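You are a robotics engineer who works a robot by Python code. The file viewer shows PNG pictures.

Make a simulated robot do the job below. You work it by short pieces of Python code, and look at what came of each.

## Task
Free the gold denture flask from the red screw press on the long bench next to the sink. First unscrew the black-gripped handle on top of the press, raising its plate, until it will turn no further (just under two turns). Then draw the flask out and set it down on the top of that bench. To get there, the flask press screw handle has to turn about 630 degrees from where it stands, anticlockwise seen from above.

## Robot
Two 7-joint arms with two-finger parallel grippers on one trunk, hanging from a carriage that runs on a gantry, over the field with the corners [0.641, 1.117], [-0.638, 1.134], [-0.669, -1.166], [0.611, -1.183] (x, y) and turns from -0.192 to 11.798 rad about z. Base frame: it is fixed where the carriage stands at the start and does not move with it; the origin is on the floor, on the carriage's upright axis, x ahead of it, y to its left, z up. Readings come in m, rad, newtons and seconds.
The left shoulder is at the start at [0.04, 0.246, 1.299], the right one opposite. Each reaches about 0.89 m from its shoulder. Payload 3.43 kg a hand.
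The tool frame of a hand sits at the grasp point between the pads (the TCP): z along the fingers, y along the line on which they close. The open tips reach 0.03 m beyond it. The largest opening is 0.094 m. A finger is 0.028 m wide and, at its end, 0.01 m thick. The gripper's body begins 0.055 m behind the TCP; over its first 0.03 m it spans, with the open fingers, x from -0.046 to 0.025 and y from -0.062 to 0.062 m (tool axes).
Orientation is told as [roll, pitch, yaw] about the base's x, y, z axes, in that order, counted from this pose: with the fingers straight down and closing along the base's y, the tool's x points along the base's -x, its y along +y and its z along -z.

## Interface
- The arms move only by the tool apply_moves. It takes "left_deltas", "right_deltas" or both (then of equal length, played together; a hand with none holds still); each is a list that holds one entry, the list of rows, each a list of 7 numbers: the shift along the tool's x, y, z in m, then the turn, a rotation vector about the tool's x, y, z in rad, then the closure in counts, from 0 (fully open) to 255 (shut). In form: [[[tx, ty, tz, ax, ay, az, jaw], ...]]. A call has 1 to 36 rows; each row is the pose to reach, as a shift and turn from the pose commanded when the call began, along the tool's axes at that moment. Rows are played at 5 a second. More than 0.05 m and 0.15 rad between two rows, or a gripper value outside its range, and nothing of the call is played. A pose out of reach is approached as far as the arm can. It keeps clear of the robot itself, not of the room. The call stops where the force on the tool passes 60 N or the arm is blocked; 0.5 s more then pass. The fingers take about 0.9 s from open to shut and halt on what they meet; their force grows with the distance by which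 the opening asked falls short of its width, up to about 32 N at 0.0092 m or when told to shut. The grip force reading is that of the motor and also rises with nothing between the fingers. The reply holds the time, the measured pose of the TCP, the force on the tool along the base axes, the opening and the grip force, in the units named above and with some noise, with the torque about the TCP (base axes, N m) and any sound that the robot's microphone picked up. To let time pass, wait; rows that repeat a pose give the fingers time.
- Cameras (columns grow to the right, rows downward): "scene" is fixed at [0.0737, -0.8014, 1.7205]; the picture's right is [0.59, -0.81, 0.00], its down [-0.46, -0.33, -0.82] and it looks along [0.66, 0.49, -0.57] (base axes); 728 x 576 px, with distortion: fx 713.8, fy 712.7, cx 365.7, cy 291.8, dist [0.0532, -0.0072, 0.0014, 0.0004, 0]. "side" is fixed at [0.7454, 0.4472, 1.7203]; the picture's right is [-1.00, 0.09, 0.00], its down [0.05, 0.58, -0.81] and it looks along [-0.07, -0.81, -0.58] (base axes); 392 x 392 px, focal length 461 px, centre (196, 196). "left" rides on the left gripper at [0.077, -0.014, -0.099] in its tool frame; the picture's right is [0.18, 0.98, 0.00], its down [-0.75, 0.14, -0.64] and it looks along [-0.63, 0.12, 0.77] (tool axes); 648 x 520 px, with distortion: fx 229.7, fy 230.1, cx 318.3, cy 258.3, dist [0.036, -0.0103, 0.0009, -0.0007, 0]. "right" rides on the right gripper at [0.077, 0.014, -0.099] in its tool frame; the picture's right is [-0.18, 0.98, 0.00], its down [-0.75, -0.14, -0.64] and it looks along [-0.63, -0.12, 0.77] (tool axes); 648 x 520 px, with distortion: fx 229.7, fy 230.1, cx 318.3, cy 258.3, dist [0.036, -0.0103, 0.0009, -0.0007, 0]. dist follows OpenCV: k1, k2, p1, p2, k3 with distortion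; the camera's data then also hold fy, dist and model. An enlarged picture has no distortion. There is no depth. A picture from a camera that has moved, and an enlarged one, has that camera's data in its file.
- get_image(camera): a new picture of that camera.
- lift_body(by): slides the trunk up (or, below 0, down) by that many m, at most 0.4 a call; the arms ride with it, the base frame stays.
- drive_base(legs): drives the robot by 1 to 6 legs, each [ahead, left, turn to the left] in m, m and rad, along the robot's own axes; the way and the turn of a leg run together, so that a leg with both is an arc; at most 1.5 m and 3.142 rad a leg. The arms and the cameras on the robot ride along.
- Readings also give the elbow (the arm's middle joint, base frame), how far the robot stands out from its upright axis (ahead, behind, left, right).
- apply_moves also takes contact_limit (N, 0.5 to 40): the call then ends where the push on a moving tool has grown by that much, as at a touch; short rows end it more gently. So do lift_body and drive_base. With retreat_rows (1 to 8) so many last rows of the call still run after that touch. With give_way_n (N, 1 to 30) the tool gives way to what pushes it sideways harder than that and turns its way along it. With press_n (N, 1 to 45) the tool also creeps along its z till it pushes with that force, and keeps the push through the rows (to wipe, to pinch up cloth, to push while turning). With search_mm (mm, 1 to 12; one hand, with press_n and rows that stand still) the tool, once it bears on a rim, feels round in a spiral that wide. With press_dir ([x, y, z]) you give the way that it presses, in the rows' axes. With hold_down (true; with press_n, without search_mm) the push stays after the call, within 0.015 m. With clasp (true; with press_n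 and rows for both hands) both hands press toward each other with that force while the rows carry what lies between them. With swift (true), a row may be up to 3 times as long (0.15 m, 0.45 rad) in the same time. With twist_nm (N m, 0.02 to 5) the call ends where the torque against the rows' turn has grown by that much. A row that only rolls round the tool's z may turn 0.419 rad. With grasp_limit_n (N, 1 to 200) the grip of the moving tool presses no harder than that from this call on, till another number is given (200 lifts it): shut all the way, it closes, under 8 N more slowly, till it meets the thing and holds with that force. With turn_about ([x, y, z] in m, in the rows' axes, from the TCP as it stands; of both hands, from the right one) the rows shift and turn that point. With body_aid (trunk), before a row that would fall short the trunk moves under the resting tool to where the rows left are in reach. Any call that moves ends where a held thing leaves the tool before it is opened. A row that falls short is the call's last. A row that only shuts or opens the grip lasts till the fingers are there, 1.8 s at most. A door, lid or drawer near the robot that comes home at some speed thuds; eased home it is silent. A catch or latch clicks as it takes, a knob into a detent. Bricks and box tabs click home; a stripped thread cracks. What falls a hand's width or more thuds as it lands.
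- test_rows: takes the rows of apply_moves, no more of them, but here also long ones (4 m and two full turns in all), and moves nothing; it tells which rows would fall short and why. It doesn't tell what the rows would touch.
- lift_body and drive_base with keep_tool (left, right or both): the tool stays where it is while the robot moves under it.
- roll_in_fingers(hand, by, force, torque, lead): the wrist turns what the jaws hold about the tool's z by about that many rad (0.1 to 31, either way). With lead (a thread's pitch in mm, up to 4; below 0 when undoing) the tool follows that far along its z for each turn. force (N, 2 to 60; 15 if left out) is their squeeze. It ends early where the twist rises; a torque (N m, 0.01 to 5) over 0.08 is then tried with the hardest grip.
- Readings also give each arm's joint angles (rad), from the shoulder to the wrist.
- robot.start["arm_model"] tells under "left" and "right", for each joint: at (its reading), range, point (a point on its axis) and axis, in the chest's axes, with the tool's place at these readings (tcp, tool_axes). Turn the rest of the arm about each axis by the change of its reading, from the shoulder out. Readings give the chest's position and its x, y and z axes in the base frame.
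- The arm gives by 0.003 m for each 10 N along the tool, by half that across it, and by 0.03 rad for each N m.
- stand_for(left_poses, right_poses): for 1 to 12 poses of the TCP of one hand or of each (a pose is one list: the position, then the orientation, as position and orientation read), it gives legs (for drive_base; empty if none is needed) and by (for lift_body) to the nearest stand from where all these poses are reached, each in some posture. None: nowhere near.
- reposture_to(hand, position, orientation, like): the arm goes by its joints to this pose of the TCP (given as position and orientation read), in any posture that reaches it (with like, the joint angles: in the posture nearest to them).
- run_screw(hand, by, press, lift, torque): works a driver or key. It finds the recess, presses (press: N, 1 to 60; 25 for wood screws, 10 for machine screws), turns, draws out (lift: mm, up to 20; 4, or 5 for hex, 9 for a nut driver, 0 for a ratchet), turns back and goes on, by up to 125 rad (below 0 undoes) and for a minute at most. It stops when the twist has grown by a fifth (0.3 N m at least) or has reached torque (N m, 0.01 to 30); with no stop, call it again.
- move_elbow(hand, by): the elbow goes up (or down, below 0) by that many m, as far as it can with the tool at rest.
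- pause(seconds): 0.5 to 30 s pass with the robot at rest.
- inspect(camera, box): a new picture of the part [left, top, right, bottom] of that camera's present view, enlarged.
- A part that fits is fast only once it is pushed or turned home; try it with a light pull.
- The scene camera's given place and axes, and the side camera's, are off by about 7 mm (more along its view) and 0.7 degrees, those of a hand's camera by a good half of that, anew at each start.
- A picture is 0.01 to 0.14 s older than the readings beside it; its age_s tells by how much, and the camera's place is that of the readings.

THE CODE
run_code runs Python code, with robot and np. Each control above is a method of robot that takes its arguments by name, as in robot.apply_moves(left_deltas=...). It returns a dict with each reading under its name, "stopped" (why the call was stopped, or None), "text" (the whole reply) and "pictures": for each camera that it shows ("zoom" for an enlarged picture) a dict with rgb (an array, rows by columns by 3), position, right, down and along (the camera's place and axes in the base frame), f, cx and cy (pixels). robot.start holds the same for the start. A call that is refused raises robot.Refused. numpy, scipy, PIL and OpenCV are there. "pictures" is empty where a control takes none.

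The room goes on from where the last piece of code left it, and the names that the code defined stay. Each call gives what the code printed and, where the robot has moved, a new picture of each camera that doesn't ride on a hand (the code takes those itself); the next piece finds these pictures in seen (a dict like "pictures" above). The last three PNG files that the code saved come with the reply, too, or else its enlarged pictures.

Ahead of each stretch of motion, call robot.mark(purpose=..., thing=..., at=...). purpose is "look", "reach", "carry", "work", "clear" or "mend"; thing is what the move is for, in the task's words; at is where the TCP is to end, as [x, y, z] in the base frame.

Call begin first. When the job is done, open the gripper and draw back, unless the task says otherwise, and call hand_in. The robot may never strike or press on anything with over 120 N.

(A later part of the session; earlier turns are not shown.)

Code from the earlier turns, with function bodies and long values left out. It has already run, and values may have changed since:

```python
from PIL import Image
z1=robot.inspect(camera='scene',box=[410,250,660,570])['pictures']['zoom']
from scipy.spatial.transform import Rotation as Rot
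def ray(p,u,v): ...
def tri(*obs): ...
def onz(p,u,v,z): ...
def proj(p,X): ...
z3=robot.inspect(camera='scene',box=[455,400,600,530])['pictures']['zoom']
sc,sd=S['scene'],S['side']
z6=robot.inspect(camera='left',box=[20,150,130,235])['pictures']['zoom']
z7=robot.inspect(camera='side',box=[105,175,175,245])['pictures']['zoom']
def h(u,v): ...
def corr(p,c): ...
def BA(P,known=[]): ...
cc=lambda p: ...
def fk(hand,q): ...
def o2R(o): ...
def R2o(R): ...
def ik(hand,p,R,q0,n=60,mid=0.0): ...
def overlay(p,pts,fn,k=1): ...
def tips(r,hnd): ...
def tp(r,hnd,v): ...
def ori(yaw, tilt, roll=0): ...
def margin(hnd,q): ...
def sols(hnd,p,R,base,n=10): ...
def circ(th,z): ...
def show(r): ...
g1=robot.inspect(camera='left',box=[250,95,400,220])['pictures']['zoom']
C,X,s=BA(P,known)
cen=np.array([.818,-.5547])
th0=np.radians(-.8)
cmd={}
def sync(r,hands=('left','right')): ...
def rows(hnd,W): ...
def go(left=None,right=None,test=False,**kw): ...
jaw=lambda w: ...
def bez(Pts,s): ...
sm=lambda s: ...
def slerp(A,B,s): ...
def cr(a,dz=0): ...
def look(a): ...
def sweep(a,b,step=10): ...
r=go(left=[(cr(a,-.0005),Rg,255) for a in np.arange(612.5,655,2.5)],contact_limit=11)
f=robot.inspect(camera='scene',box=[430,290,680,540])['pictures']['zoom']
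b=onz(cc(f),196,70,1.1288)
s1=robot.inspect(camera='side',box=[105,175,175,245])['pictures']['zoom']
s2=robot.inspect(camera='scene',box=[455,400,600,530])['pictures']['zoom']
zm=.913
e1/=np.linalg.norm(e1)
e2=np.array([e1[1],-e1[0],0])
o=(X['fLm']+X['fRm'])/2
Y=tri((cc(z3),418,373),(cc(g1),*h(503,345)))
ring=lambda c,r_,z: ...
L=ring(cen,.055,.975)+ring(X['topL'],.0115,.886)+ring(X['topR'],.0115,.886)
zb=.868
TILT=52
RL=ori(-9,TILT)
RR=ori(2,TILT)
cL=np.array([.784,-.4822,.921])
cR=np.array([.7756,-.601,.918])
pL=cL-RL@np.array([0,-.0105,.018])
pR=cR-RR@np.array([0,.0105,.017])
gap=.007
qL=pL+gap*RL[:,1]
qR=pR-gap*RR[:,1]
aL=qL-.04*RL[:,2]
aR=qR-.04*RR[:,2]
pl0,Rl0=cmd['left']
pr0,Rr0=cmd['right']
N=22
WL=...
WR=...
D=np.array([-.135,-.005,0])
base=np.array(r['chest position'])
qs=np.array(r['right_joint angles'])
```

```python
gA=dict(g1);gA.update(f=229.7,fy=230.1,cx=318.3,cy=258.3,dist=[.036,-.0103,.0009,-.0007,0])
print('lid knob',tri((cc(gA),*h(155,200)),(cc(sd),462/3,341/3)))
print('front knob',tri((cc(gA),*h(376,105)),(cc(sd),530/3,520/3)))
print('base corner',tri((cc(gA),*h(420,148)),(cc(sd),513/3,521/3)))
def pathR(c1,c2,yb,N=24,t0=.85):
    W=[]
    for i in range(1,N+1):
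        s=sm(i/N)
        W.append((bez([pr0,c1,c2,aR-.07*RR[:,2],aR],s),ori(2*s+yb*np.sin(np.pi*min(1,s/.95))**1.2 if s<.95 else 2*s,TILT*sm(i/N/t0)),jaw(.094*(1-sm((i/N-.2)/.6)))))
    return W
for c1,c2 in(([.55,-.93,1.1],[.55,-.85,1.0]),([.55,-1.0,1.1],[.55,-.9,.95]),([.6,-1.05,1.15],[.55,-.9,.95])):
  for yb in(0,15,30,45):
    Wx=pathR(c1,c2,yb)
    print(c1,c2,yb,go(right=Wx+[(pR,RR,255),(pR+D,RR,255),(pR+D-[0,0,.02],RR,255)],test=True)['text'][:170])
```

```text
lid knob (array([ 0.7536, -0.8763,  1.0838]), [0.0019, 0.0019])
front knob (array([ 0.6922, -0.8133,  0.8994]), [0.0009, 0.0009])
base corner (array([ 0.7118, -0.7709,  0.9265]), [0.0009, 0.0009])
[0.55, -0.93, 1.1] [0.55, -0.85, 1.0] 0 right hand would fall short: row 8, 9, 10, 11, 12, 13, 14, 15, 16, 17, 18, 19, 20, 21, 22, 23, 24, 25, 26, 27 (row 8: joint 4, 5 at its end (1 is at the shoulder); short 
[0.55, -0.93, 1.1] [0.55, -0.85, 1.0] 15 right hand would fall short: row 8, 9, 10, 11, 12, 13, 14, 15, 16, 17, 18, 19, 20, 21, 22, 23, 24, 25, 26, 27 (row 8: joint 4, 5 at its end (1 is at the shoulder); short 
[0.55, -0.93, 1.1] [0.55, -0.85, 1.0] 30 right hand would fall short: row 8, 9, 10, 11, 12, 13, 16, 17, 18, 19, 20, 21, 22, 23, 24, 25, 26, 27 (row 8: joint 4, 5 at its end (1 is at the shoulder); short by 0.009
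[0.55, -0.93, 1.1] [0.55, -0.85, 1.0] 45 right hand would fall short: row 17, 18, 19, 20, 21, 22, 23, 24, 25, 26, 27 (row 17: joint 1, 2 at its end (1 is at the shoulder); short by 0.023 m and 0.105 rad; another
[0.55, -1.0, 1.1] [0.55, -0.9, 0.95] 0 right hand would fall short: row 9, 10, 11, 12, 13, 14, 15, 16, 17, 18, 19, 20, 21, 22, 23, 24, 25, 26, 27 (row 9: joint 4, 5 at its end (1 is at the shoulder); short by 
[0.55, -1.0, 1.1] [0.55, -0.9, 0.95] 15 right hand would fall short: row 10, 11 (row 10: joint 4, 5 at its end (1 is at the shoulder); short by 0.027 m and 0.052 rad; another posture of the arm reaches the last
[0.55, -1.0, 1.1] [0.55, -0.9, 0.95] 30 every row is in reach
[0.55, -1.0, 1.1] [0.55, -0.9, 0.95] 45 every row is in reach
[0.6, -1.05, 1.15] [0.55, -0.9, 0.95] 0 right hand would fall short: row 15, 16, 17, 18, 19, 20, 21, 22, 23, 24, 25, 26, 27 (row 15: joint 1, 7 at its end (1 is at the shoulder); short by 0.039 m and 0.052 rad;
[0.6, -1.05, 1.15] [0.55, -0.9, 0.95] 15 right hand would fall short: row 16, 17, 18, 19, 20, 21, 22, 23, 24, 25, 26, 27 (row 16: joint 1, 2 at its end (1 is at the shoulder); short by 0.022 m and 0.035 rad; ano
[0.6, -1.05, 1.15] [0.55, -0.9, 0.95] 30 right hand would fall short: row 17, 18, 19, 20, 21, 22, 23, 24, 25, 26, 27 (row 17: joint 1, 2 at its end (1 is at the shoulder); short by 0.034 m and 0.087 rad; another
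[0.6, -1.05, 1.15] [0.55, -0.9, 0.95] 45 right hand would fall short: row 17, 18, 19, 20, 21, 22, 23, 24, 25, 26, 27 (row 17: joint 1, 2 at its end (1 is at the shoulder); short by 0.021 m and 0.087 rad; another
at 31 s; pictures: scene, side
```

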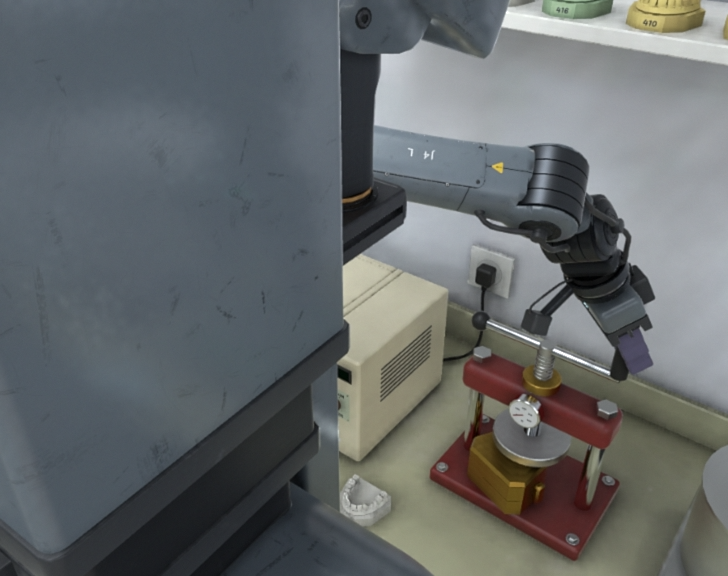

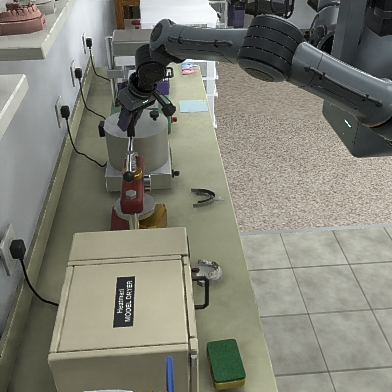

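```python
N=28
WR=pathR([.55,-1.0,1.1],[.55,-.9,.95],36,N)
WL=[(bez([pl0,pl0-.13*Rl0[:,2],[.62,-.50,1.2],aL-.10*RL[:,2],aL],sm(i/N)),slerp(Rl0,RL,sm((i/N-.2)/.7)),jaw(.05*(1-sm((i/N-.45)/.35)))) for i in range(1,N+1)]
def steps(W,hnd):
    A=[cmd[hnd]]+[w[:2] for w in W]
    return max(np.linalg.norm(a[0]-b[0]) for a,b in zip(A,A[1:])),max(Rot.from_matrix(a[1].T@b[1]).magnitude() for a,b in zip(A,A[1:]))
print(steps(WL,'left'),steps(WR,'right'))
t=go(left=WL+[(pL,RL,255),(pL+D,RL,255),(pL+D-[0,0,.02],RL,255)],right=WR+[(pR,RR,255),(pR+D,RR,255),(pR+D-[0,0,.02],RR,255)],test=True)['text'];print(t)
if t.startswith('every') and steps(WR,'right')[0]<.05 and steps(WR,'right')[1]<.15:
    robot.mark(purpose='clear',thing='black-gripped handle of the press',at=list(map(float,pl0)))
    r=go(left=[(pl0,Rl0,jaw(.05))]);print(r['left_width'],r['left_force'])
    if r['left_width']>.04:
        robot.mark(purpose='reach',thing='gold denture flask',at=list(map(float,aR)))
        r=go(left=WL,right=WR);show(r);print(aL,aR)
```

```text
(np.float64(0.02636947114765318), 0.05676199846497576) (np.float64(0.03533691077770114), 0.09485149457906707)
every row is in reach
0.0499 [-0.2, -0.2, 0.9]
stopped None t 37.8
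left [ 0.7434 -0.4566  0.9529] [ 0.001 -0.914 -0.149] F [-0.1, 0.1, 0.3] M [0.01, 0.0, 0.01] w 0.0 11.3 
   q [1.576, 0.586, -2.166, 1.97, -0.4, -0.998, 2.349] elb [0.5364, -0.1557, 1.2827]
right [ 0.7332 -0.6204  0.9545] [-0.007 -0.908  0.039] F [0.8, -0.3, -0.7] M [0.02, 0.0, -0.01] w 0.0003 24.8 
   q [0.761, 0.553, -1.367, 1.927, 0.157, -1.335, 1.223] elb [0.4586, -0.9654, 1.0843]
[0.2027, -0.5703, 0.013] [0.2024, -0.5688, 1.2995]
[ 0.7416 -0.4578  0.9567] [ 0.7313 -0.6201  0.9531]
at 38 s; pictures: scene, side
```

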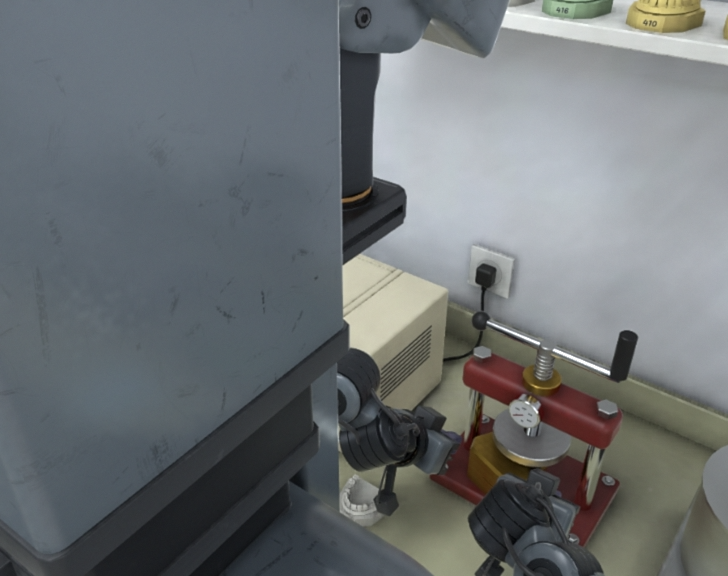

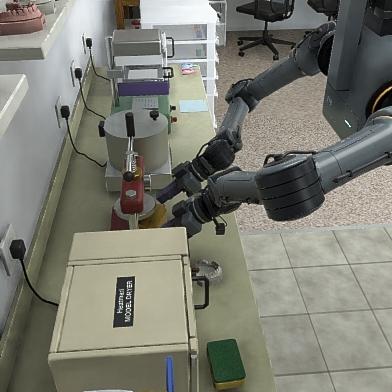

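```python
def both(L=[],flip=True):
    out=[]
    for hnd in('left','right'):
        rr=robot.get_image(camera=hnd);g=rr['pictures'][hnd];g['cam']=hnd;out.append(g)
        overlay(g,L,hnd+'.png',2)
        if flip: Image.open(hnd+'.png').rotate(180).save(hnd+'.png')
    return out,rr
L=[np.r_[c[:2],z] for c in(cL,cR,X['fRm'],X['fLm'],[.7473,-.5827]) for z in(.886,.913,.942)]+ring(X['topL'],.0115,.886)
(gl,gr),rr=both(L);print(rr['text'][:700])
```

```text
taken
at 38 s; pictures: left.png, right.png
```

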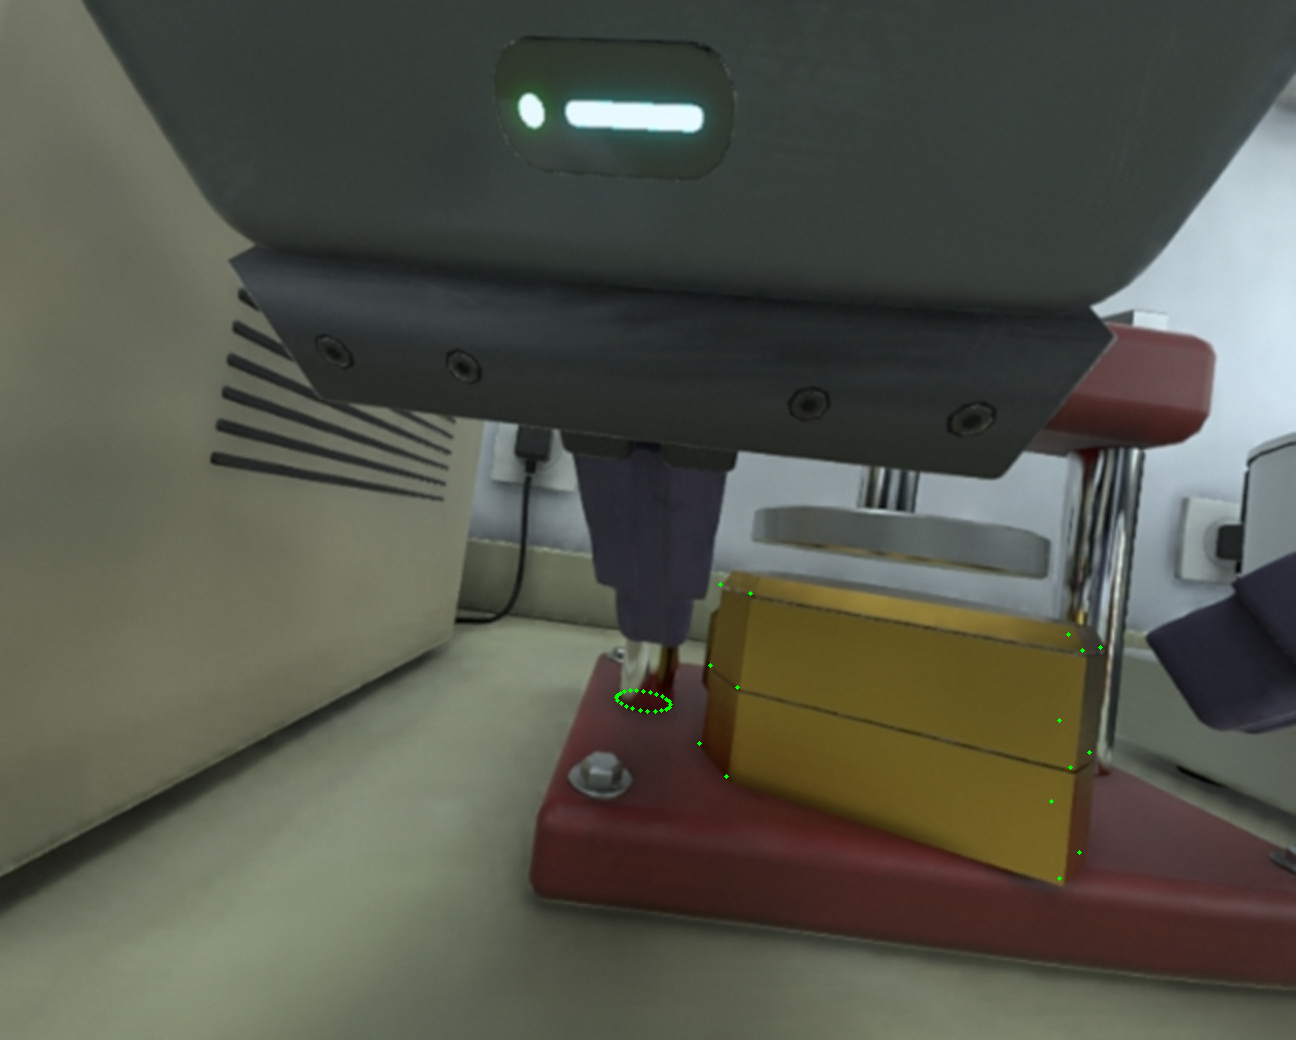

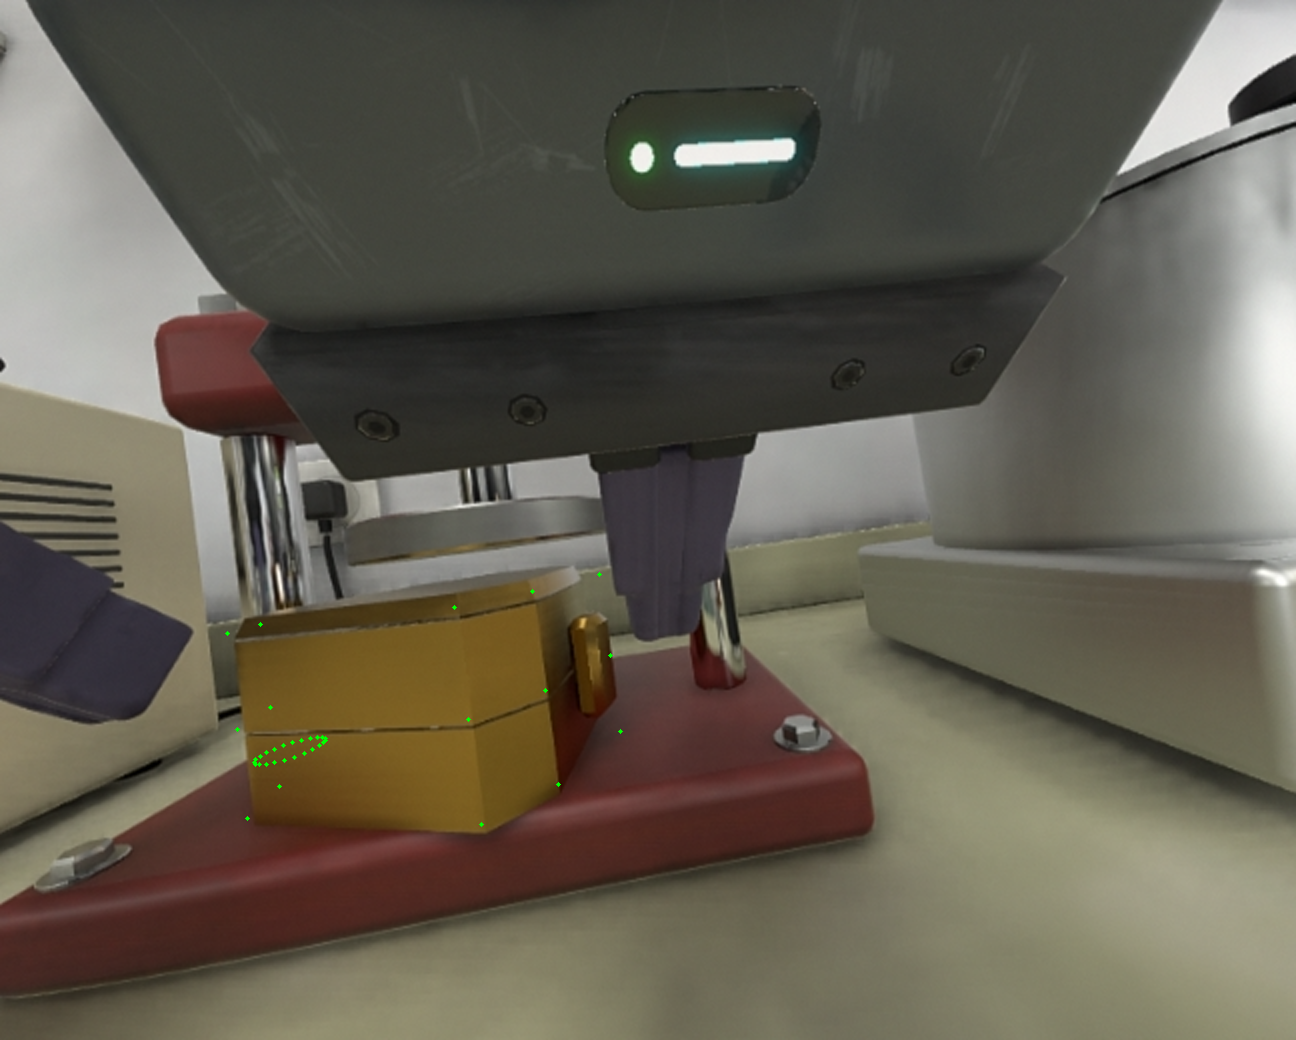

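```python
sync(r)
gap=.004
qL=pL+gap*RL[:,1]-[.0005,0,0];qR=pR-gap*RR[:,1]-[0,0,.002]
a0,A0=cmd['left'];b0,B0=cmd['right'];n=7
WL=[(bez([a0,qL-.012*RL[:,2]+.003*RL[:,1],qL],sm(i/n)),slerp(A0,RL,i/n),255) for i in range(1,n+1)]
WR=[(bez([b0,qR-.012*RR[:,2]-.003*RR[:,1],qR],sm(i/n)),slerp(B0,RR,i/n),255) for i in range(1,n+1)]
robot.mark(purpose='reach',thing='gold denture flask',at=list(map(float,qR)))
r=go(left=WL,right=WR,contact_limit=6,grasp_limit_n=200);show(r);print(qL,qR)
(gl,gr),rr=both([])
```

```text
stopped None t 40.2
left [ 0.772  -0.4661  0.9331] [ 0.    -0.916 -0.156] F [-0.7, -0.1, 0.1] M [-0.03, 0.04, 0.02] w 0.0 10.5 
   q [1.555, 0.515, -2.197, 1.838, -0.323, -0.932, 2.314] elb [0.5475, -0.1771, 1.277]
right [ 0.7624 -0.6161  0.9242] [ 0.006 -0.91   0.029] F [-0.1, -0.6, -0.7] M [-0.01, -0.02, 0.03] w 0.0003 25.3 
   q [0.75, 0.501, -1.358, 1.777, 0.154, -1.229, 1.225] elb [0.46, -0.9498, 1.0764]
[0.2027, -0.5703, 0.013] [0.2025, -0.5688, 1.2997]
[ 0.7718 -0.4657  0.9321] [ 0.7627 -0.616   0.9265]
at 40 s; pictures: scene, side, left.png, right.png
```

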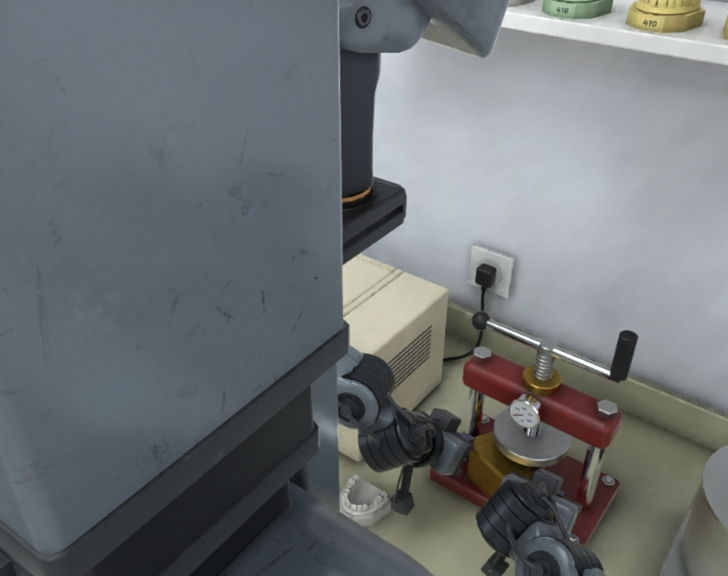

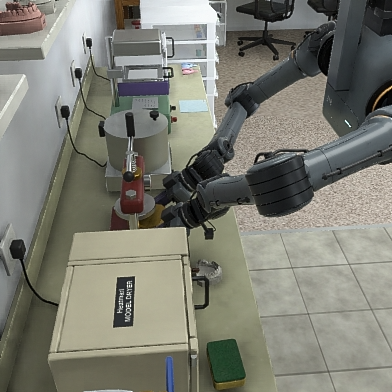

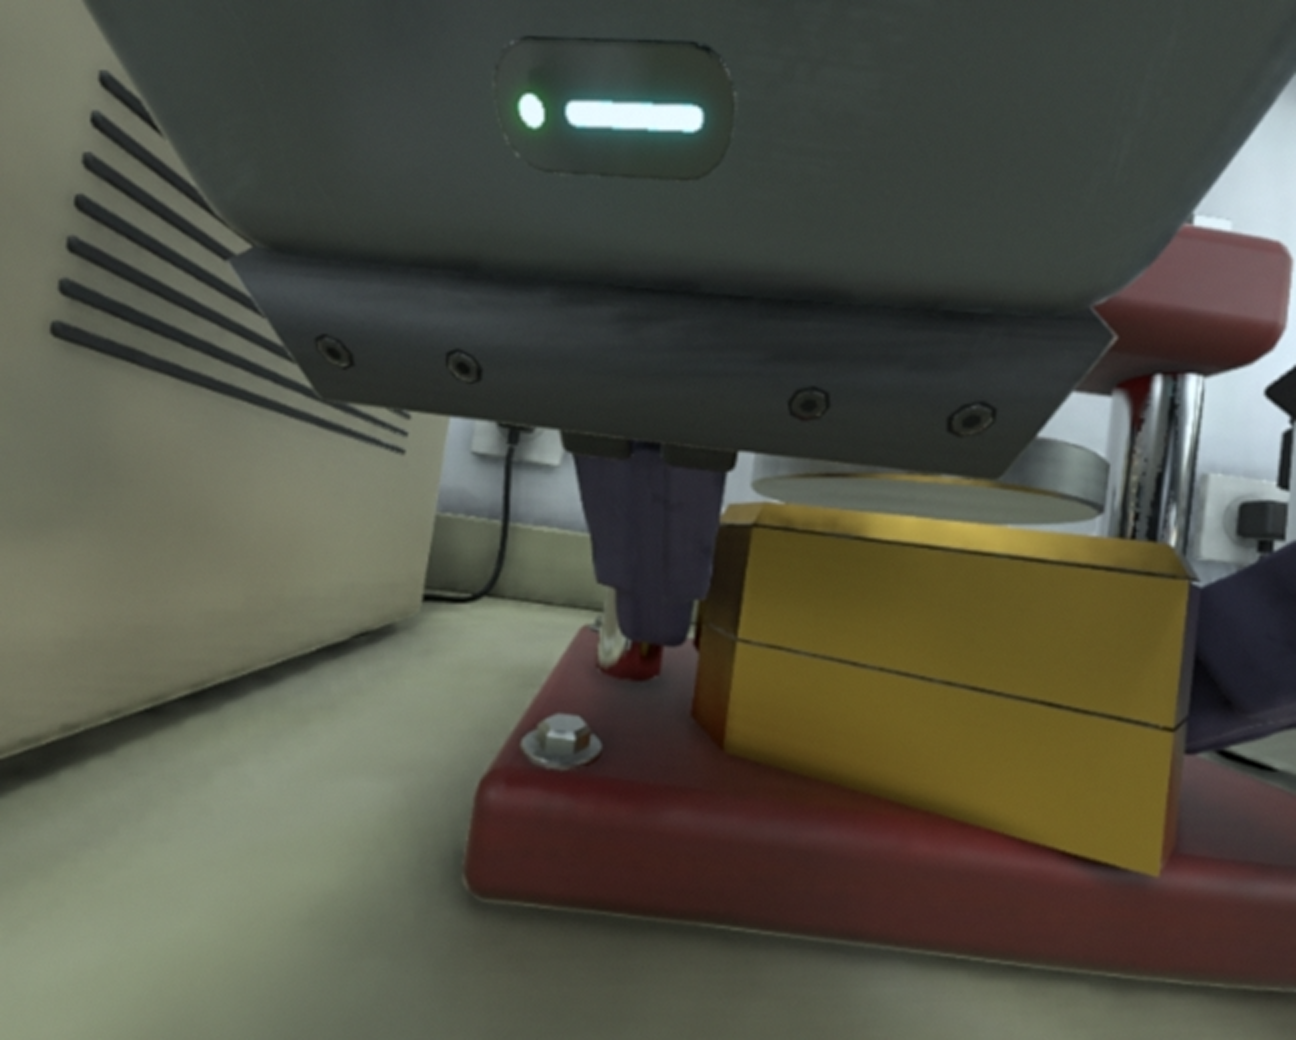

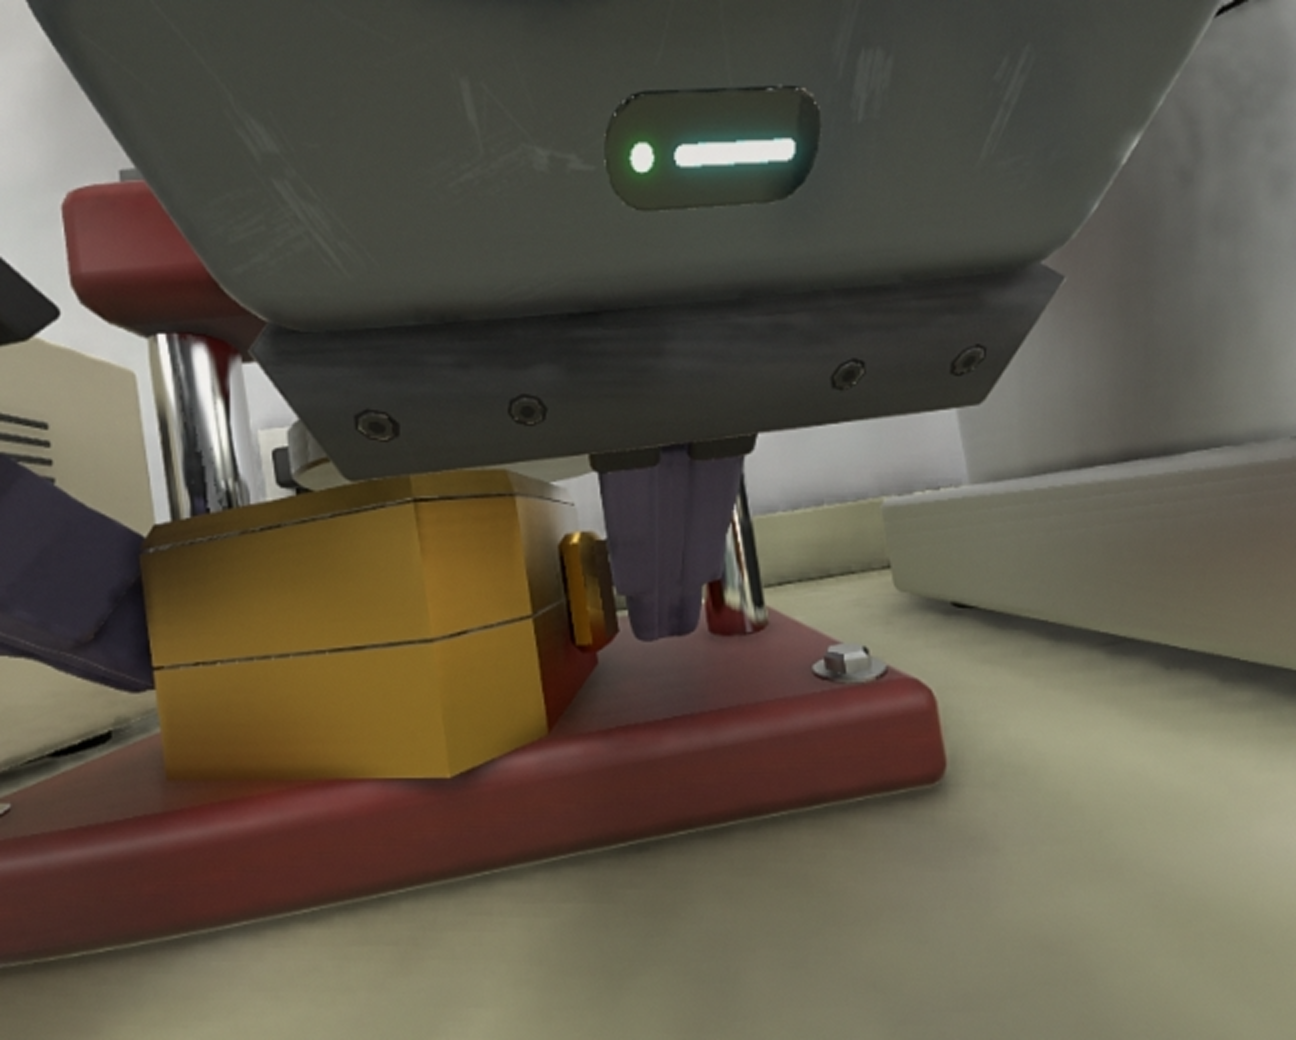

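```python
def rel(ds,dsR=None,**kw):
    dsR=ds if dsR is None else dsR
    Rl=o2R(r['left_orientation']);Rr=o2R(r['right_orientation'])
    if kw.get('clasp'):
        kw['turn_about']=list(map(float,Rr.T@((np.array(r['left_position'])-np.array(r['right_position']))/2)))
    return robot.apply_moves(left_deltas=[[[*map(float,Rl.T@np.array(d)),0,0,0,255] for d in ds]],right_deltas=[[[*map(float,Rr.T@np.array(d)),0,0,0,255] for d in dsR]],**kw)
robot.mark(purpose='reach',thing='gold denture flask',at=list(map(float,pR)))
r=rel([[0,0,0]]*6,clasp=True,press_n=30);show(r);print(r['text'][-500:])
(gl,gr),rr=both([])
```

```text
stopped None t 41.5
left [ 0.7734 -0.4696  0.9327] [ 0.002 -0.918 -0.137] F [-1.7, 29.6, 6.0] M [-0.38, -0.06, 0.14] w 0.0 10.6 
   q [1.534, 0.506, -2.166, 1.827, -0.356, -0.953, 2.334] elb [0.5461, -0.1784, 1.2692]
right [ 0.7647 -0.6115  0.9238] [-0.003 -0.912  0.006] F [-5.6, -30.4, 6.7] M [0.19, -0.1, -0.28] w 0.0003 24.9 
   q [0.768, 0.475, -1.381, 1.756, 0.183, -1.262, 1.227] elb [0.4667, -0.9404, 1.0764]
[0.2027, -0.5703, 0.012] [0.2024, -0.5689, 1.2996]
ce: 24.9
right_joint angles: [0.768, 0.475, -1.381, 1.756, 0.183, -1.262, 1.227]
right_elbow: [0.4667, -0.9404, 1.0764]
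left joints allow a turn about the tool's z of: [5.76, -3.316]
right joints allow a turn about the tool's z of: [2.967, -6.283]
trunk travel left (down, up): [-0.693, 0.088]
robot x, y, heading: [0.2027, -0.5703, 0.012]
stands out: [0.604, 0.094, 0.466, 0.443]
chest position: [0.2024, -0.5689, 1.2996]
chest axes: [[1.0, 0.0061, 0.0], [-0.0061, 1.0, -0.0001], [0.0, 0.0001, 1.0]]
at 42 s; pictures: scene, side, left.png, right.png
```

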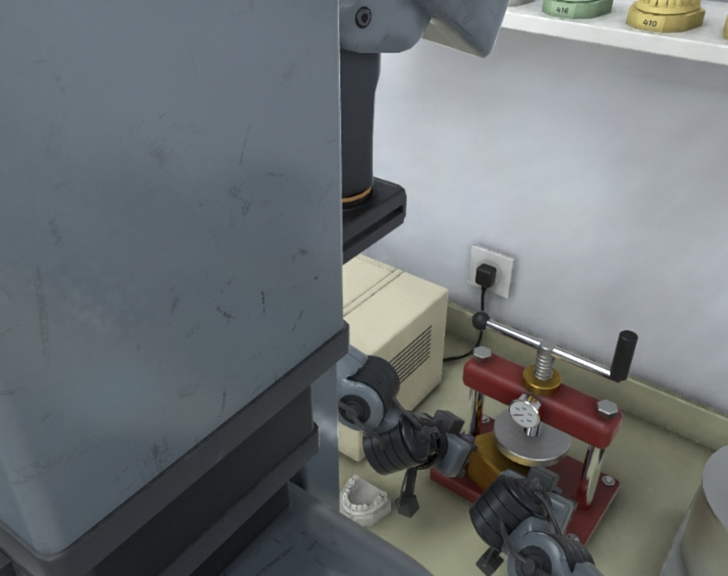

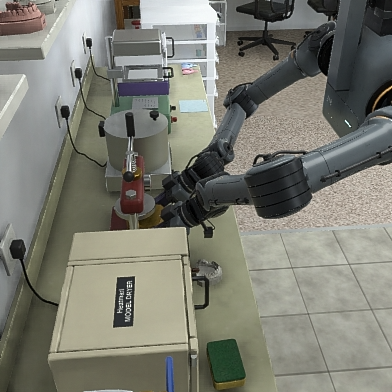

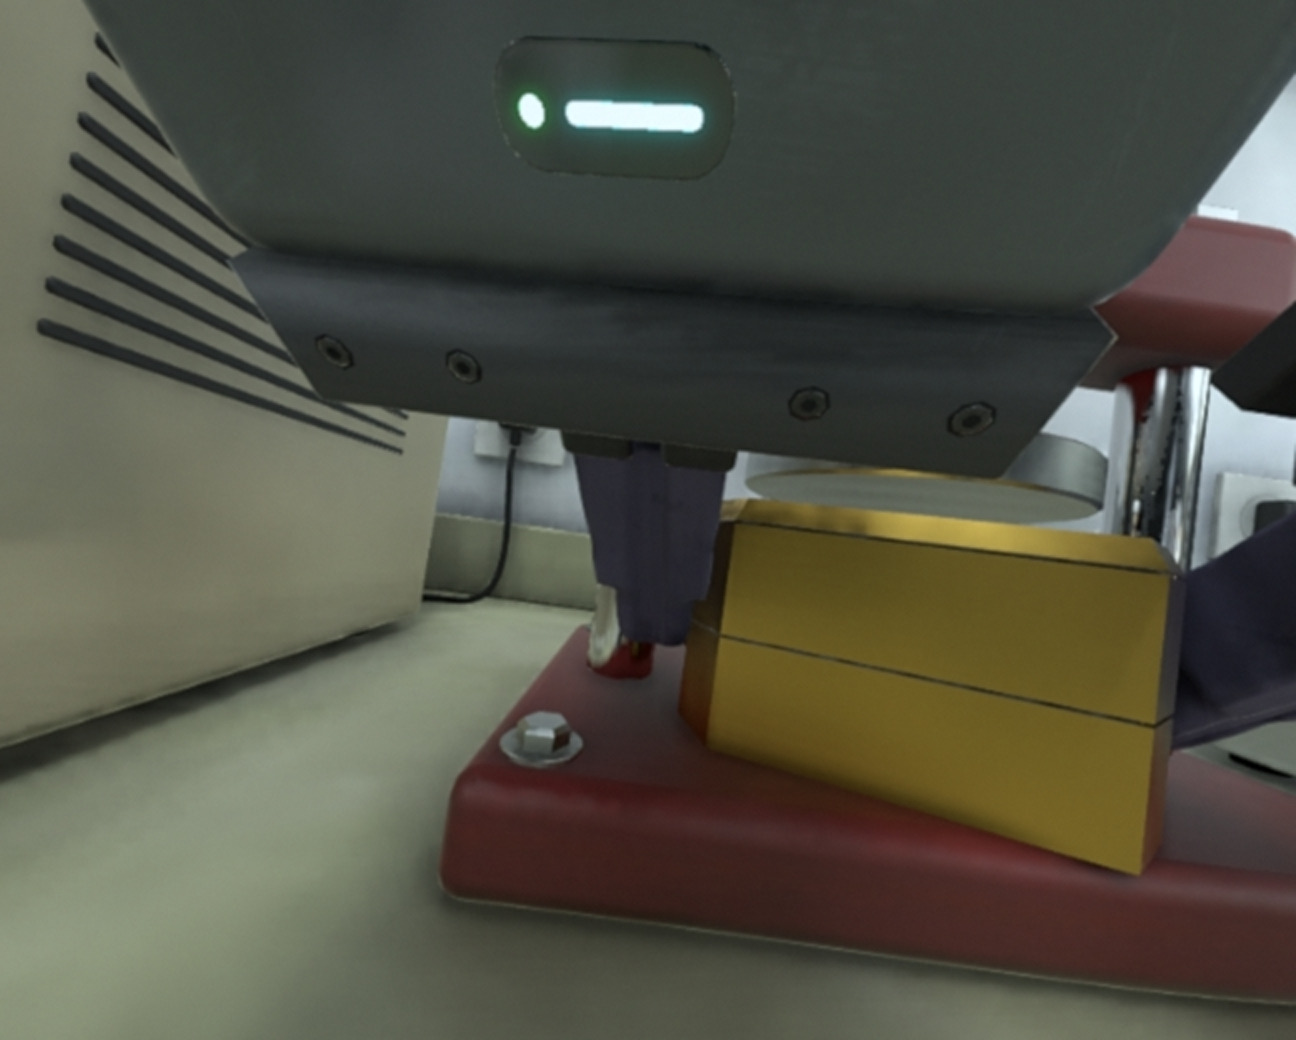

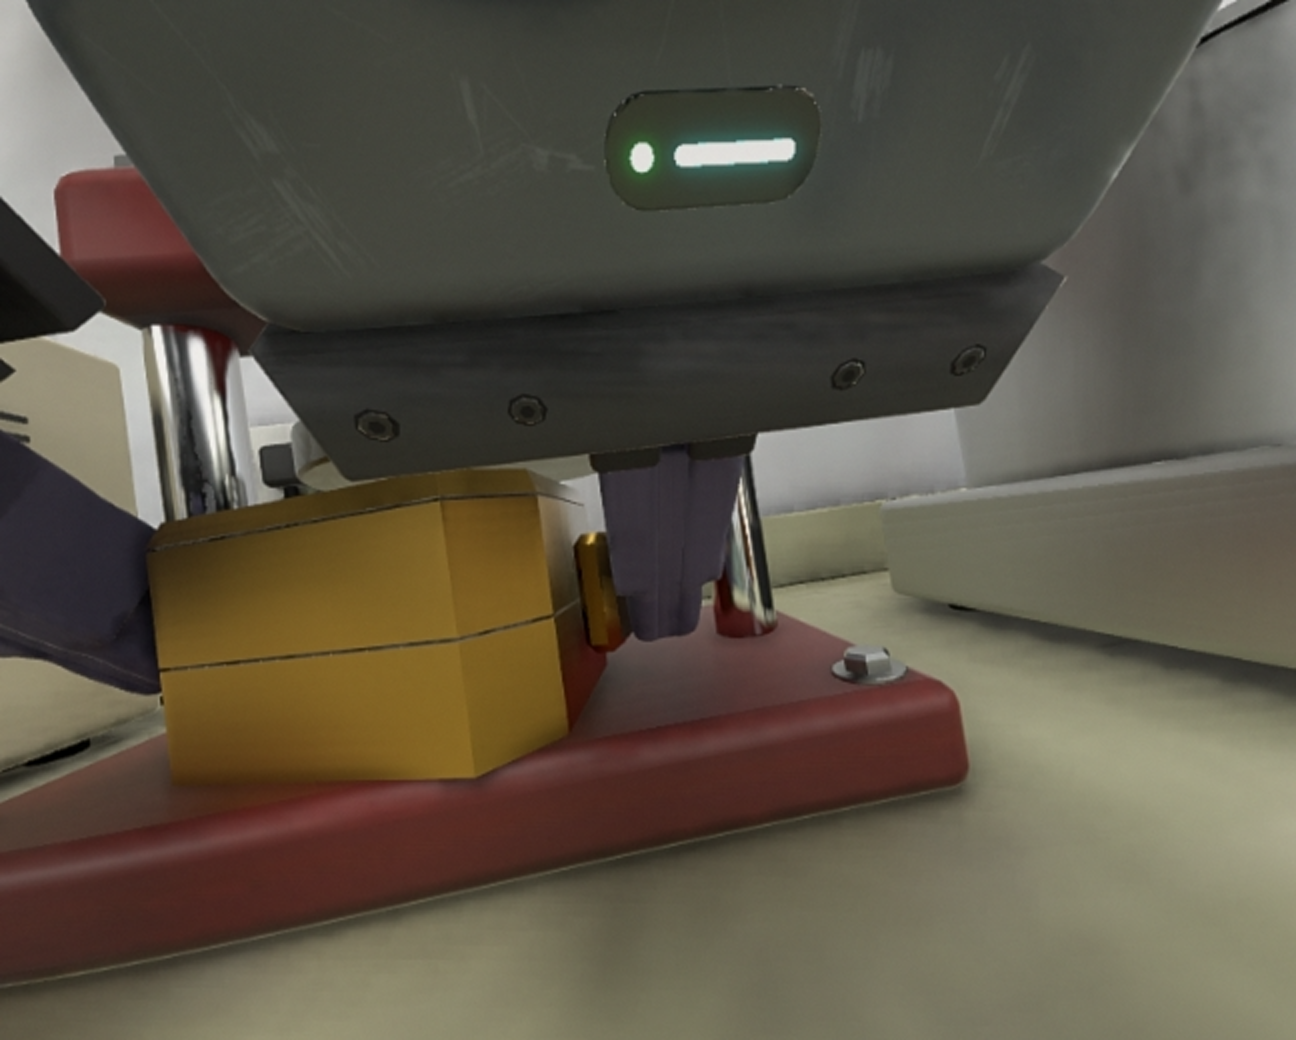

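```python
rC=r
robot.mark(purpose='carry',thing='gold denture flask',at=list(map(float,pR+D-[0,0,.02])))
r=rel([[0,0,.002],[-.001,0,.0045],[-.003,0,.007],[-.007,0,.008],[-.013,0,.008],[-.020,0,.008],[-.025,0,.008]],clasp=True,press_n=30);show(r)
(gl,gr),rr=both([])
```

```text
stopped None t 43.4
left [ 0.747  -0.4707  0.9371] [ 0.008 -0.906 -0.148] F [0.9, 27.9, -1.8] M [-0.21, 0.06, 0.21] w 0.0 10.3 
   q [1.52, 0.538, -2.133, 1.909, -0.415, -1.012, 2.353] elb [0.5401, -0.17, 1.2681]
right [ 0.7393 -0.6124  0.9279] [-0.018 -0.897  0.019] F [-1.4, -28.1, -9.3] M [0.07, 0.24, -0.3] w 0.0003 24.4 
   q [0.775, 0.501, -1.428, 1.829, 0.216, -1.319, 1.225] elb [0.4652, -0.948, 1.0798]
[0.2027, -0.5703, 0.013] [0.202, -0.5688, 1.2996]
at 43 s; pictures: scene, side, left.png, right.png
```

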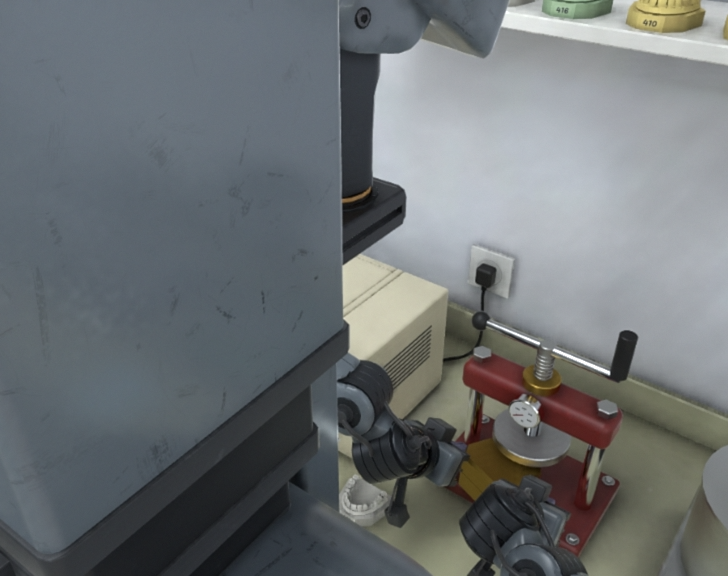

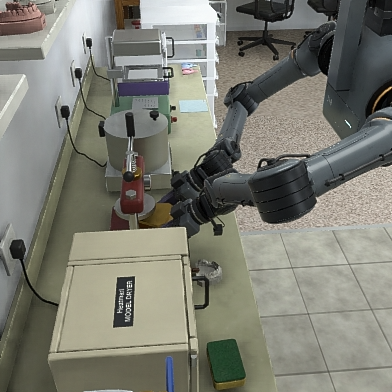

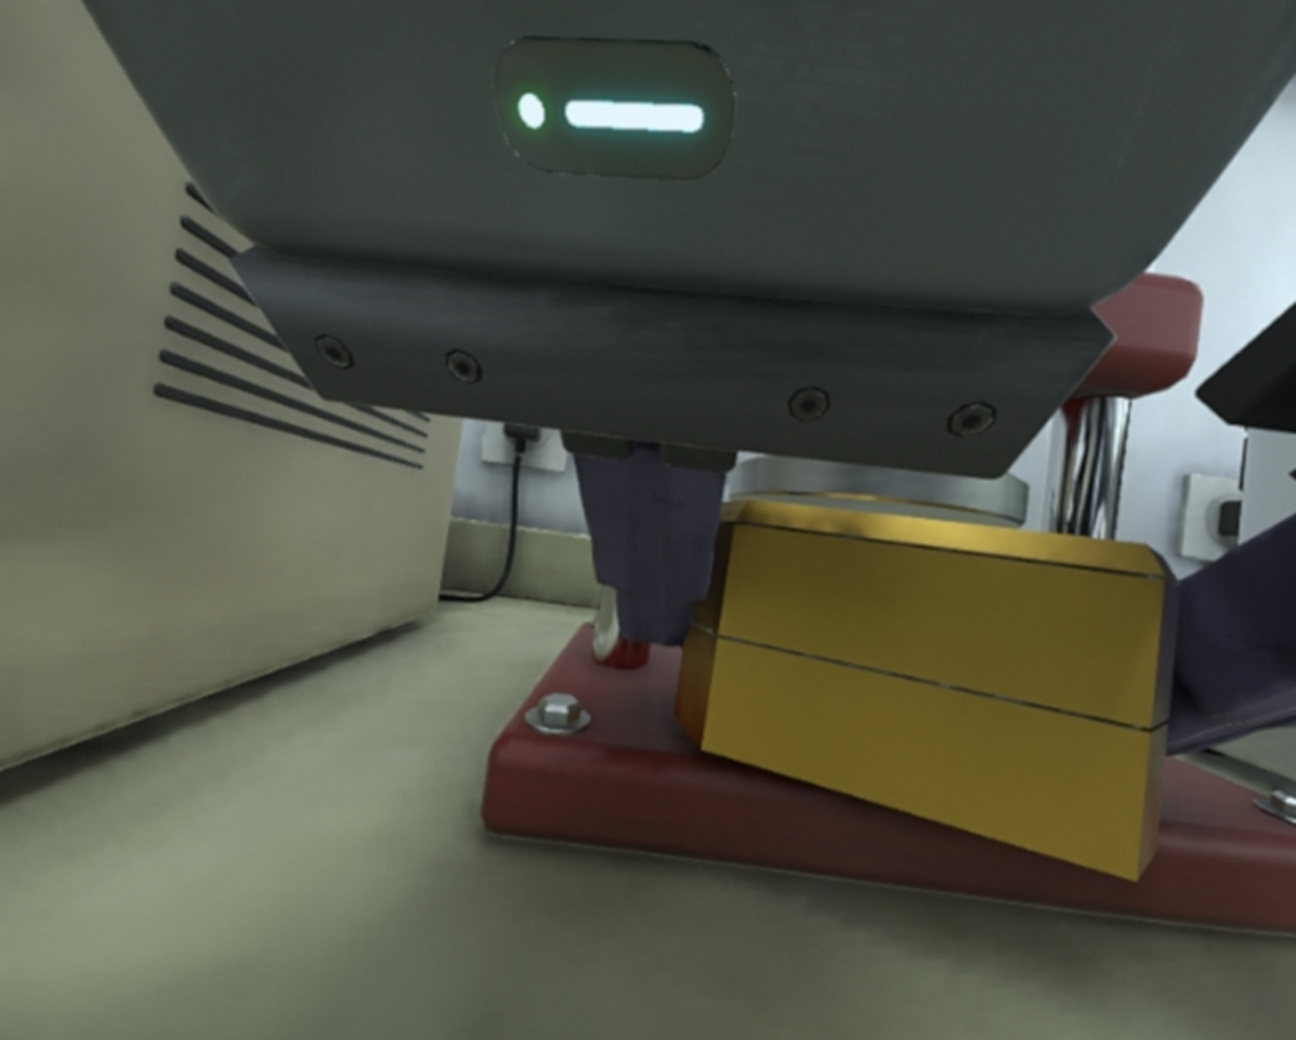

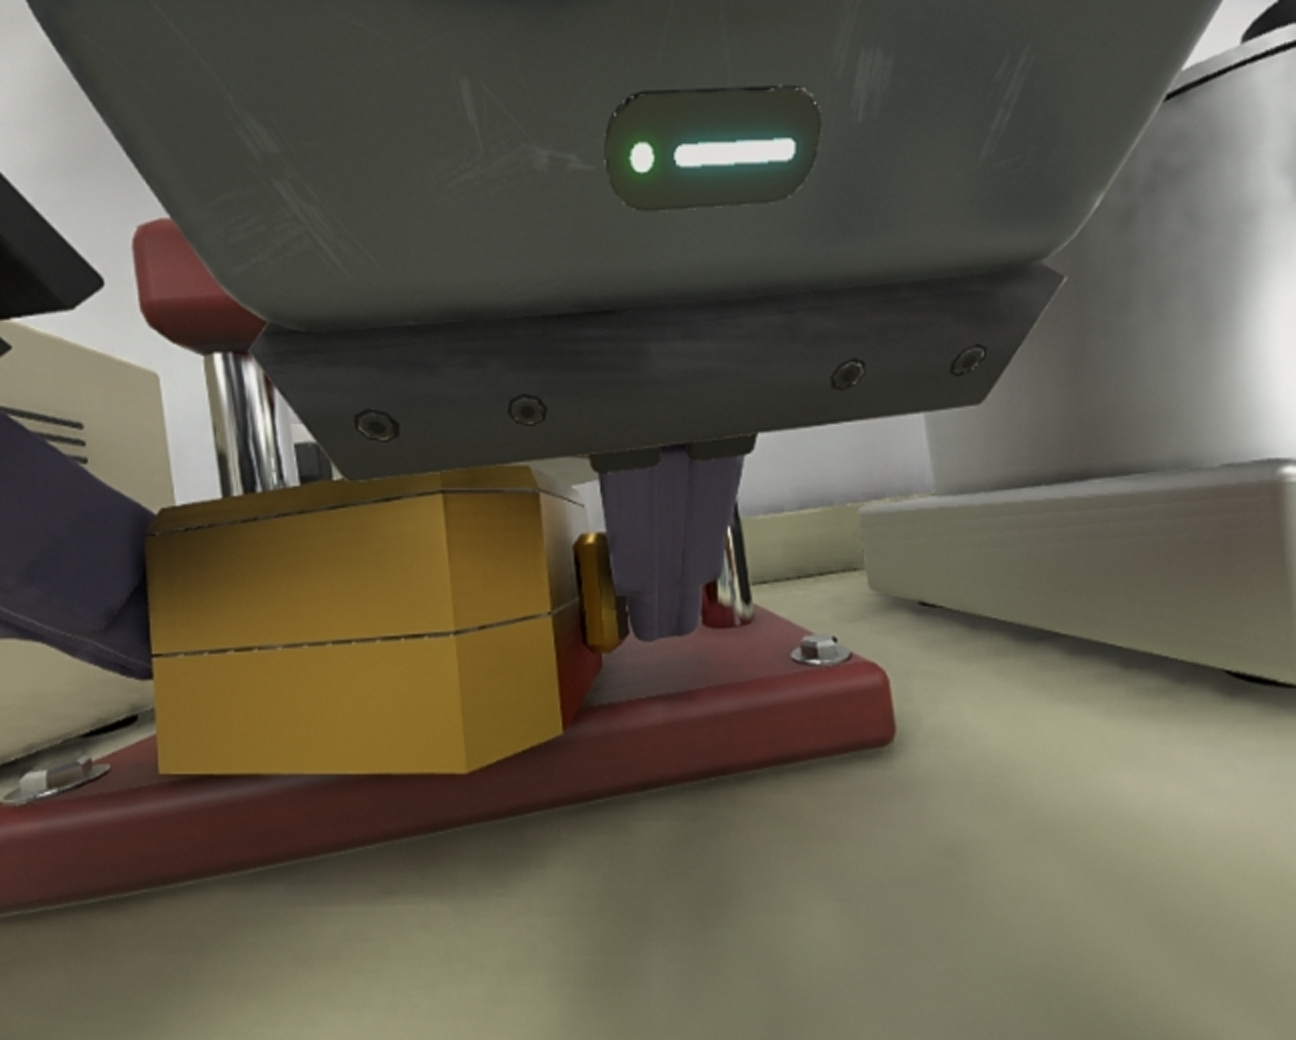

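```python
n=18
ds=[[-.115*sm(i/n/.88),-.008*sm(i/n/.88),.0015*sm(i/4)-.017*sm((i/n-.62)/.38)] for i in range(1,n+1)]
r=rel(ds,clasp=True,press_n=32);show(r)
(gl,gr),rr=both([])
```

```text
stopped None t 47.5
left [ 0.6315 -0.4807  0.9213] [ 0.012 -0.911 -0.152] F [1.4, 33.2, -2.5] M [-0.16, 0.04, 0.25] w 0.0 10.6 
   q [1.435, 0.532, -2.196, 2.164, -0.408, -1.328, 2.419] elb [0.5382, -0.1701, 1.2423]
right [ 0.6241 -0.6206  0.9111] [-0.02  -0.901  0.022] F [-1.4, -33.4, -9.0] M [0.07, 0.24, -0.31] w 0.0003 24.5 
   q [1.162, 0.485, -2.126, 2.08, 0.489, -1.538, 1.559] elb [0.5242, -0.9483, 1.1592]
[0.2027, -0.5703, 0.013] [0.202, -0.5688, 1.2996]
at 47 s; pictures: scene, side, left.png, right.png
```

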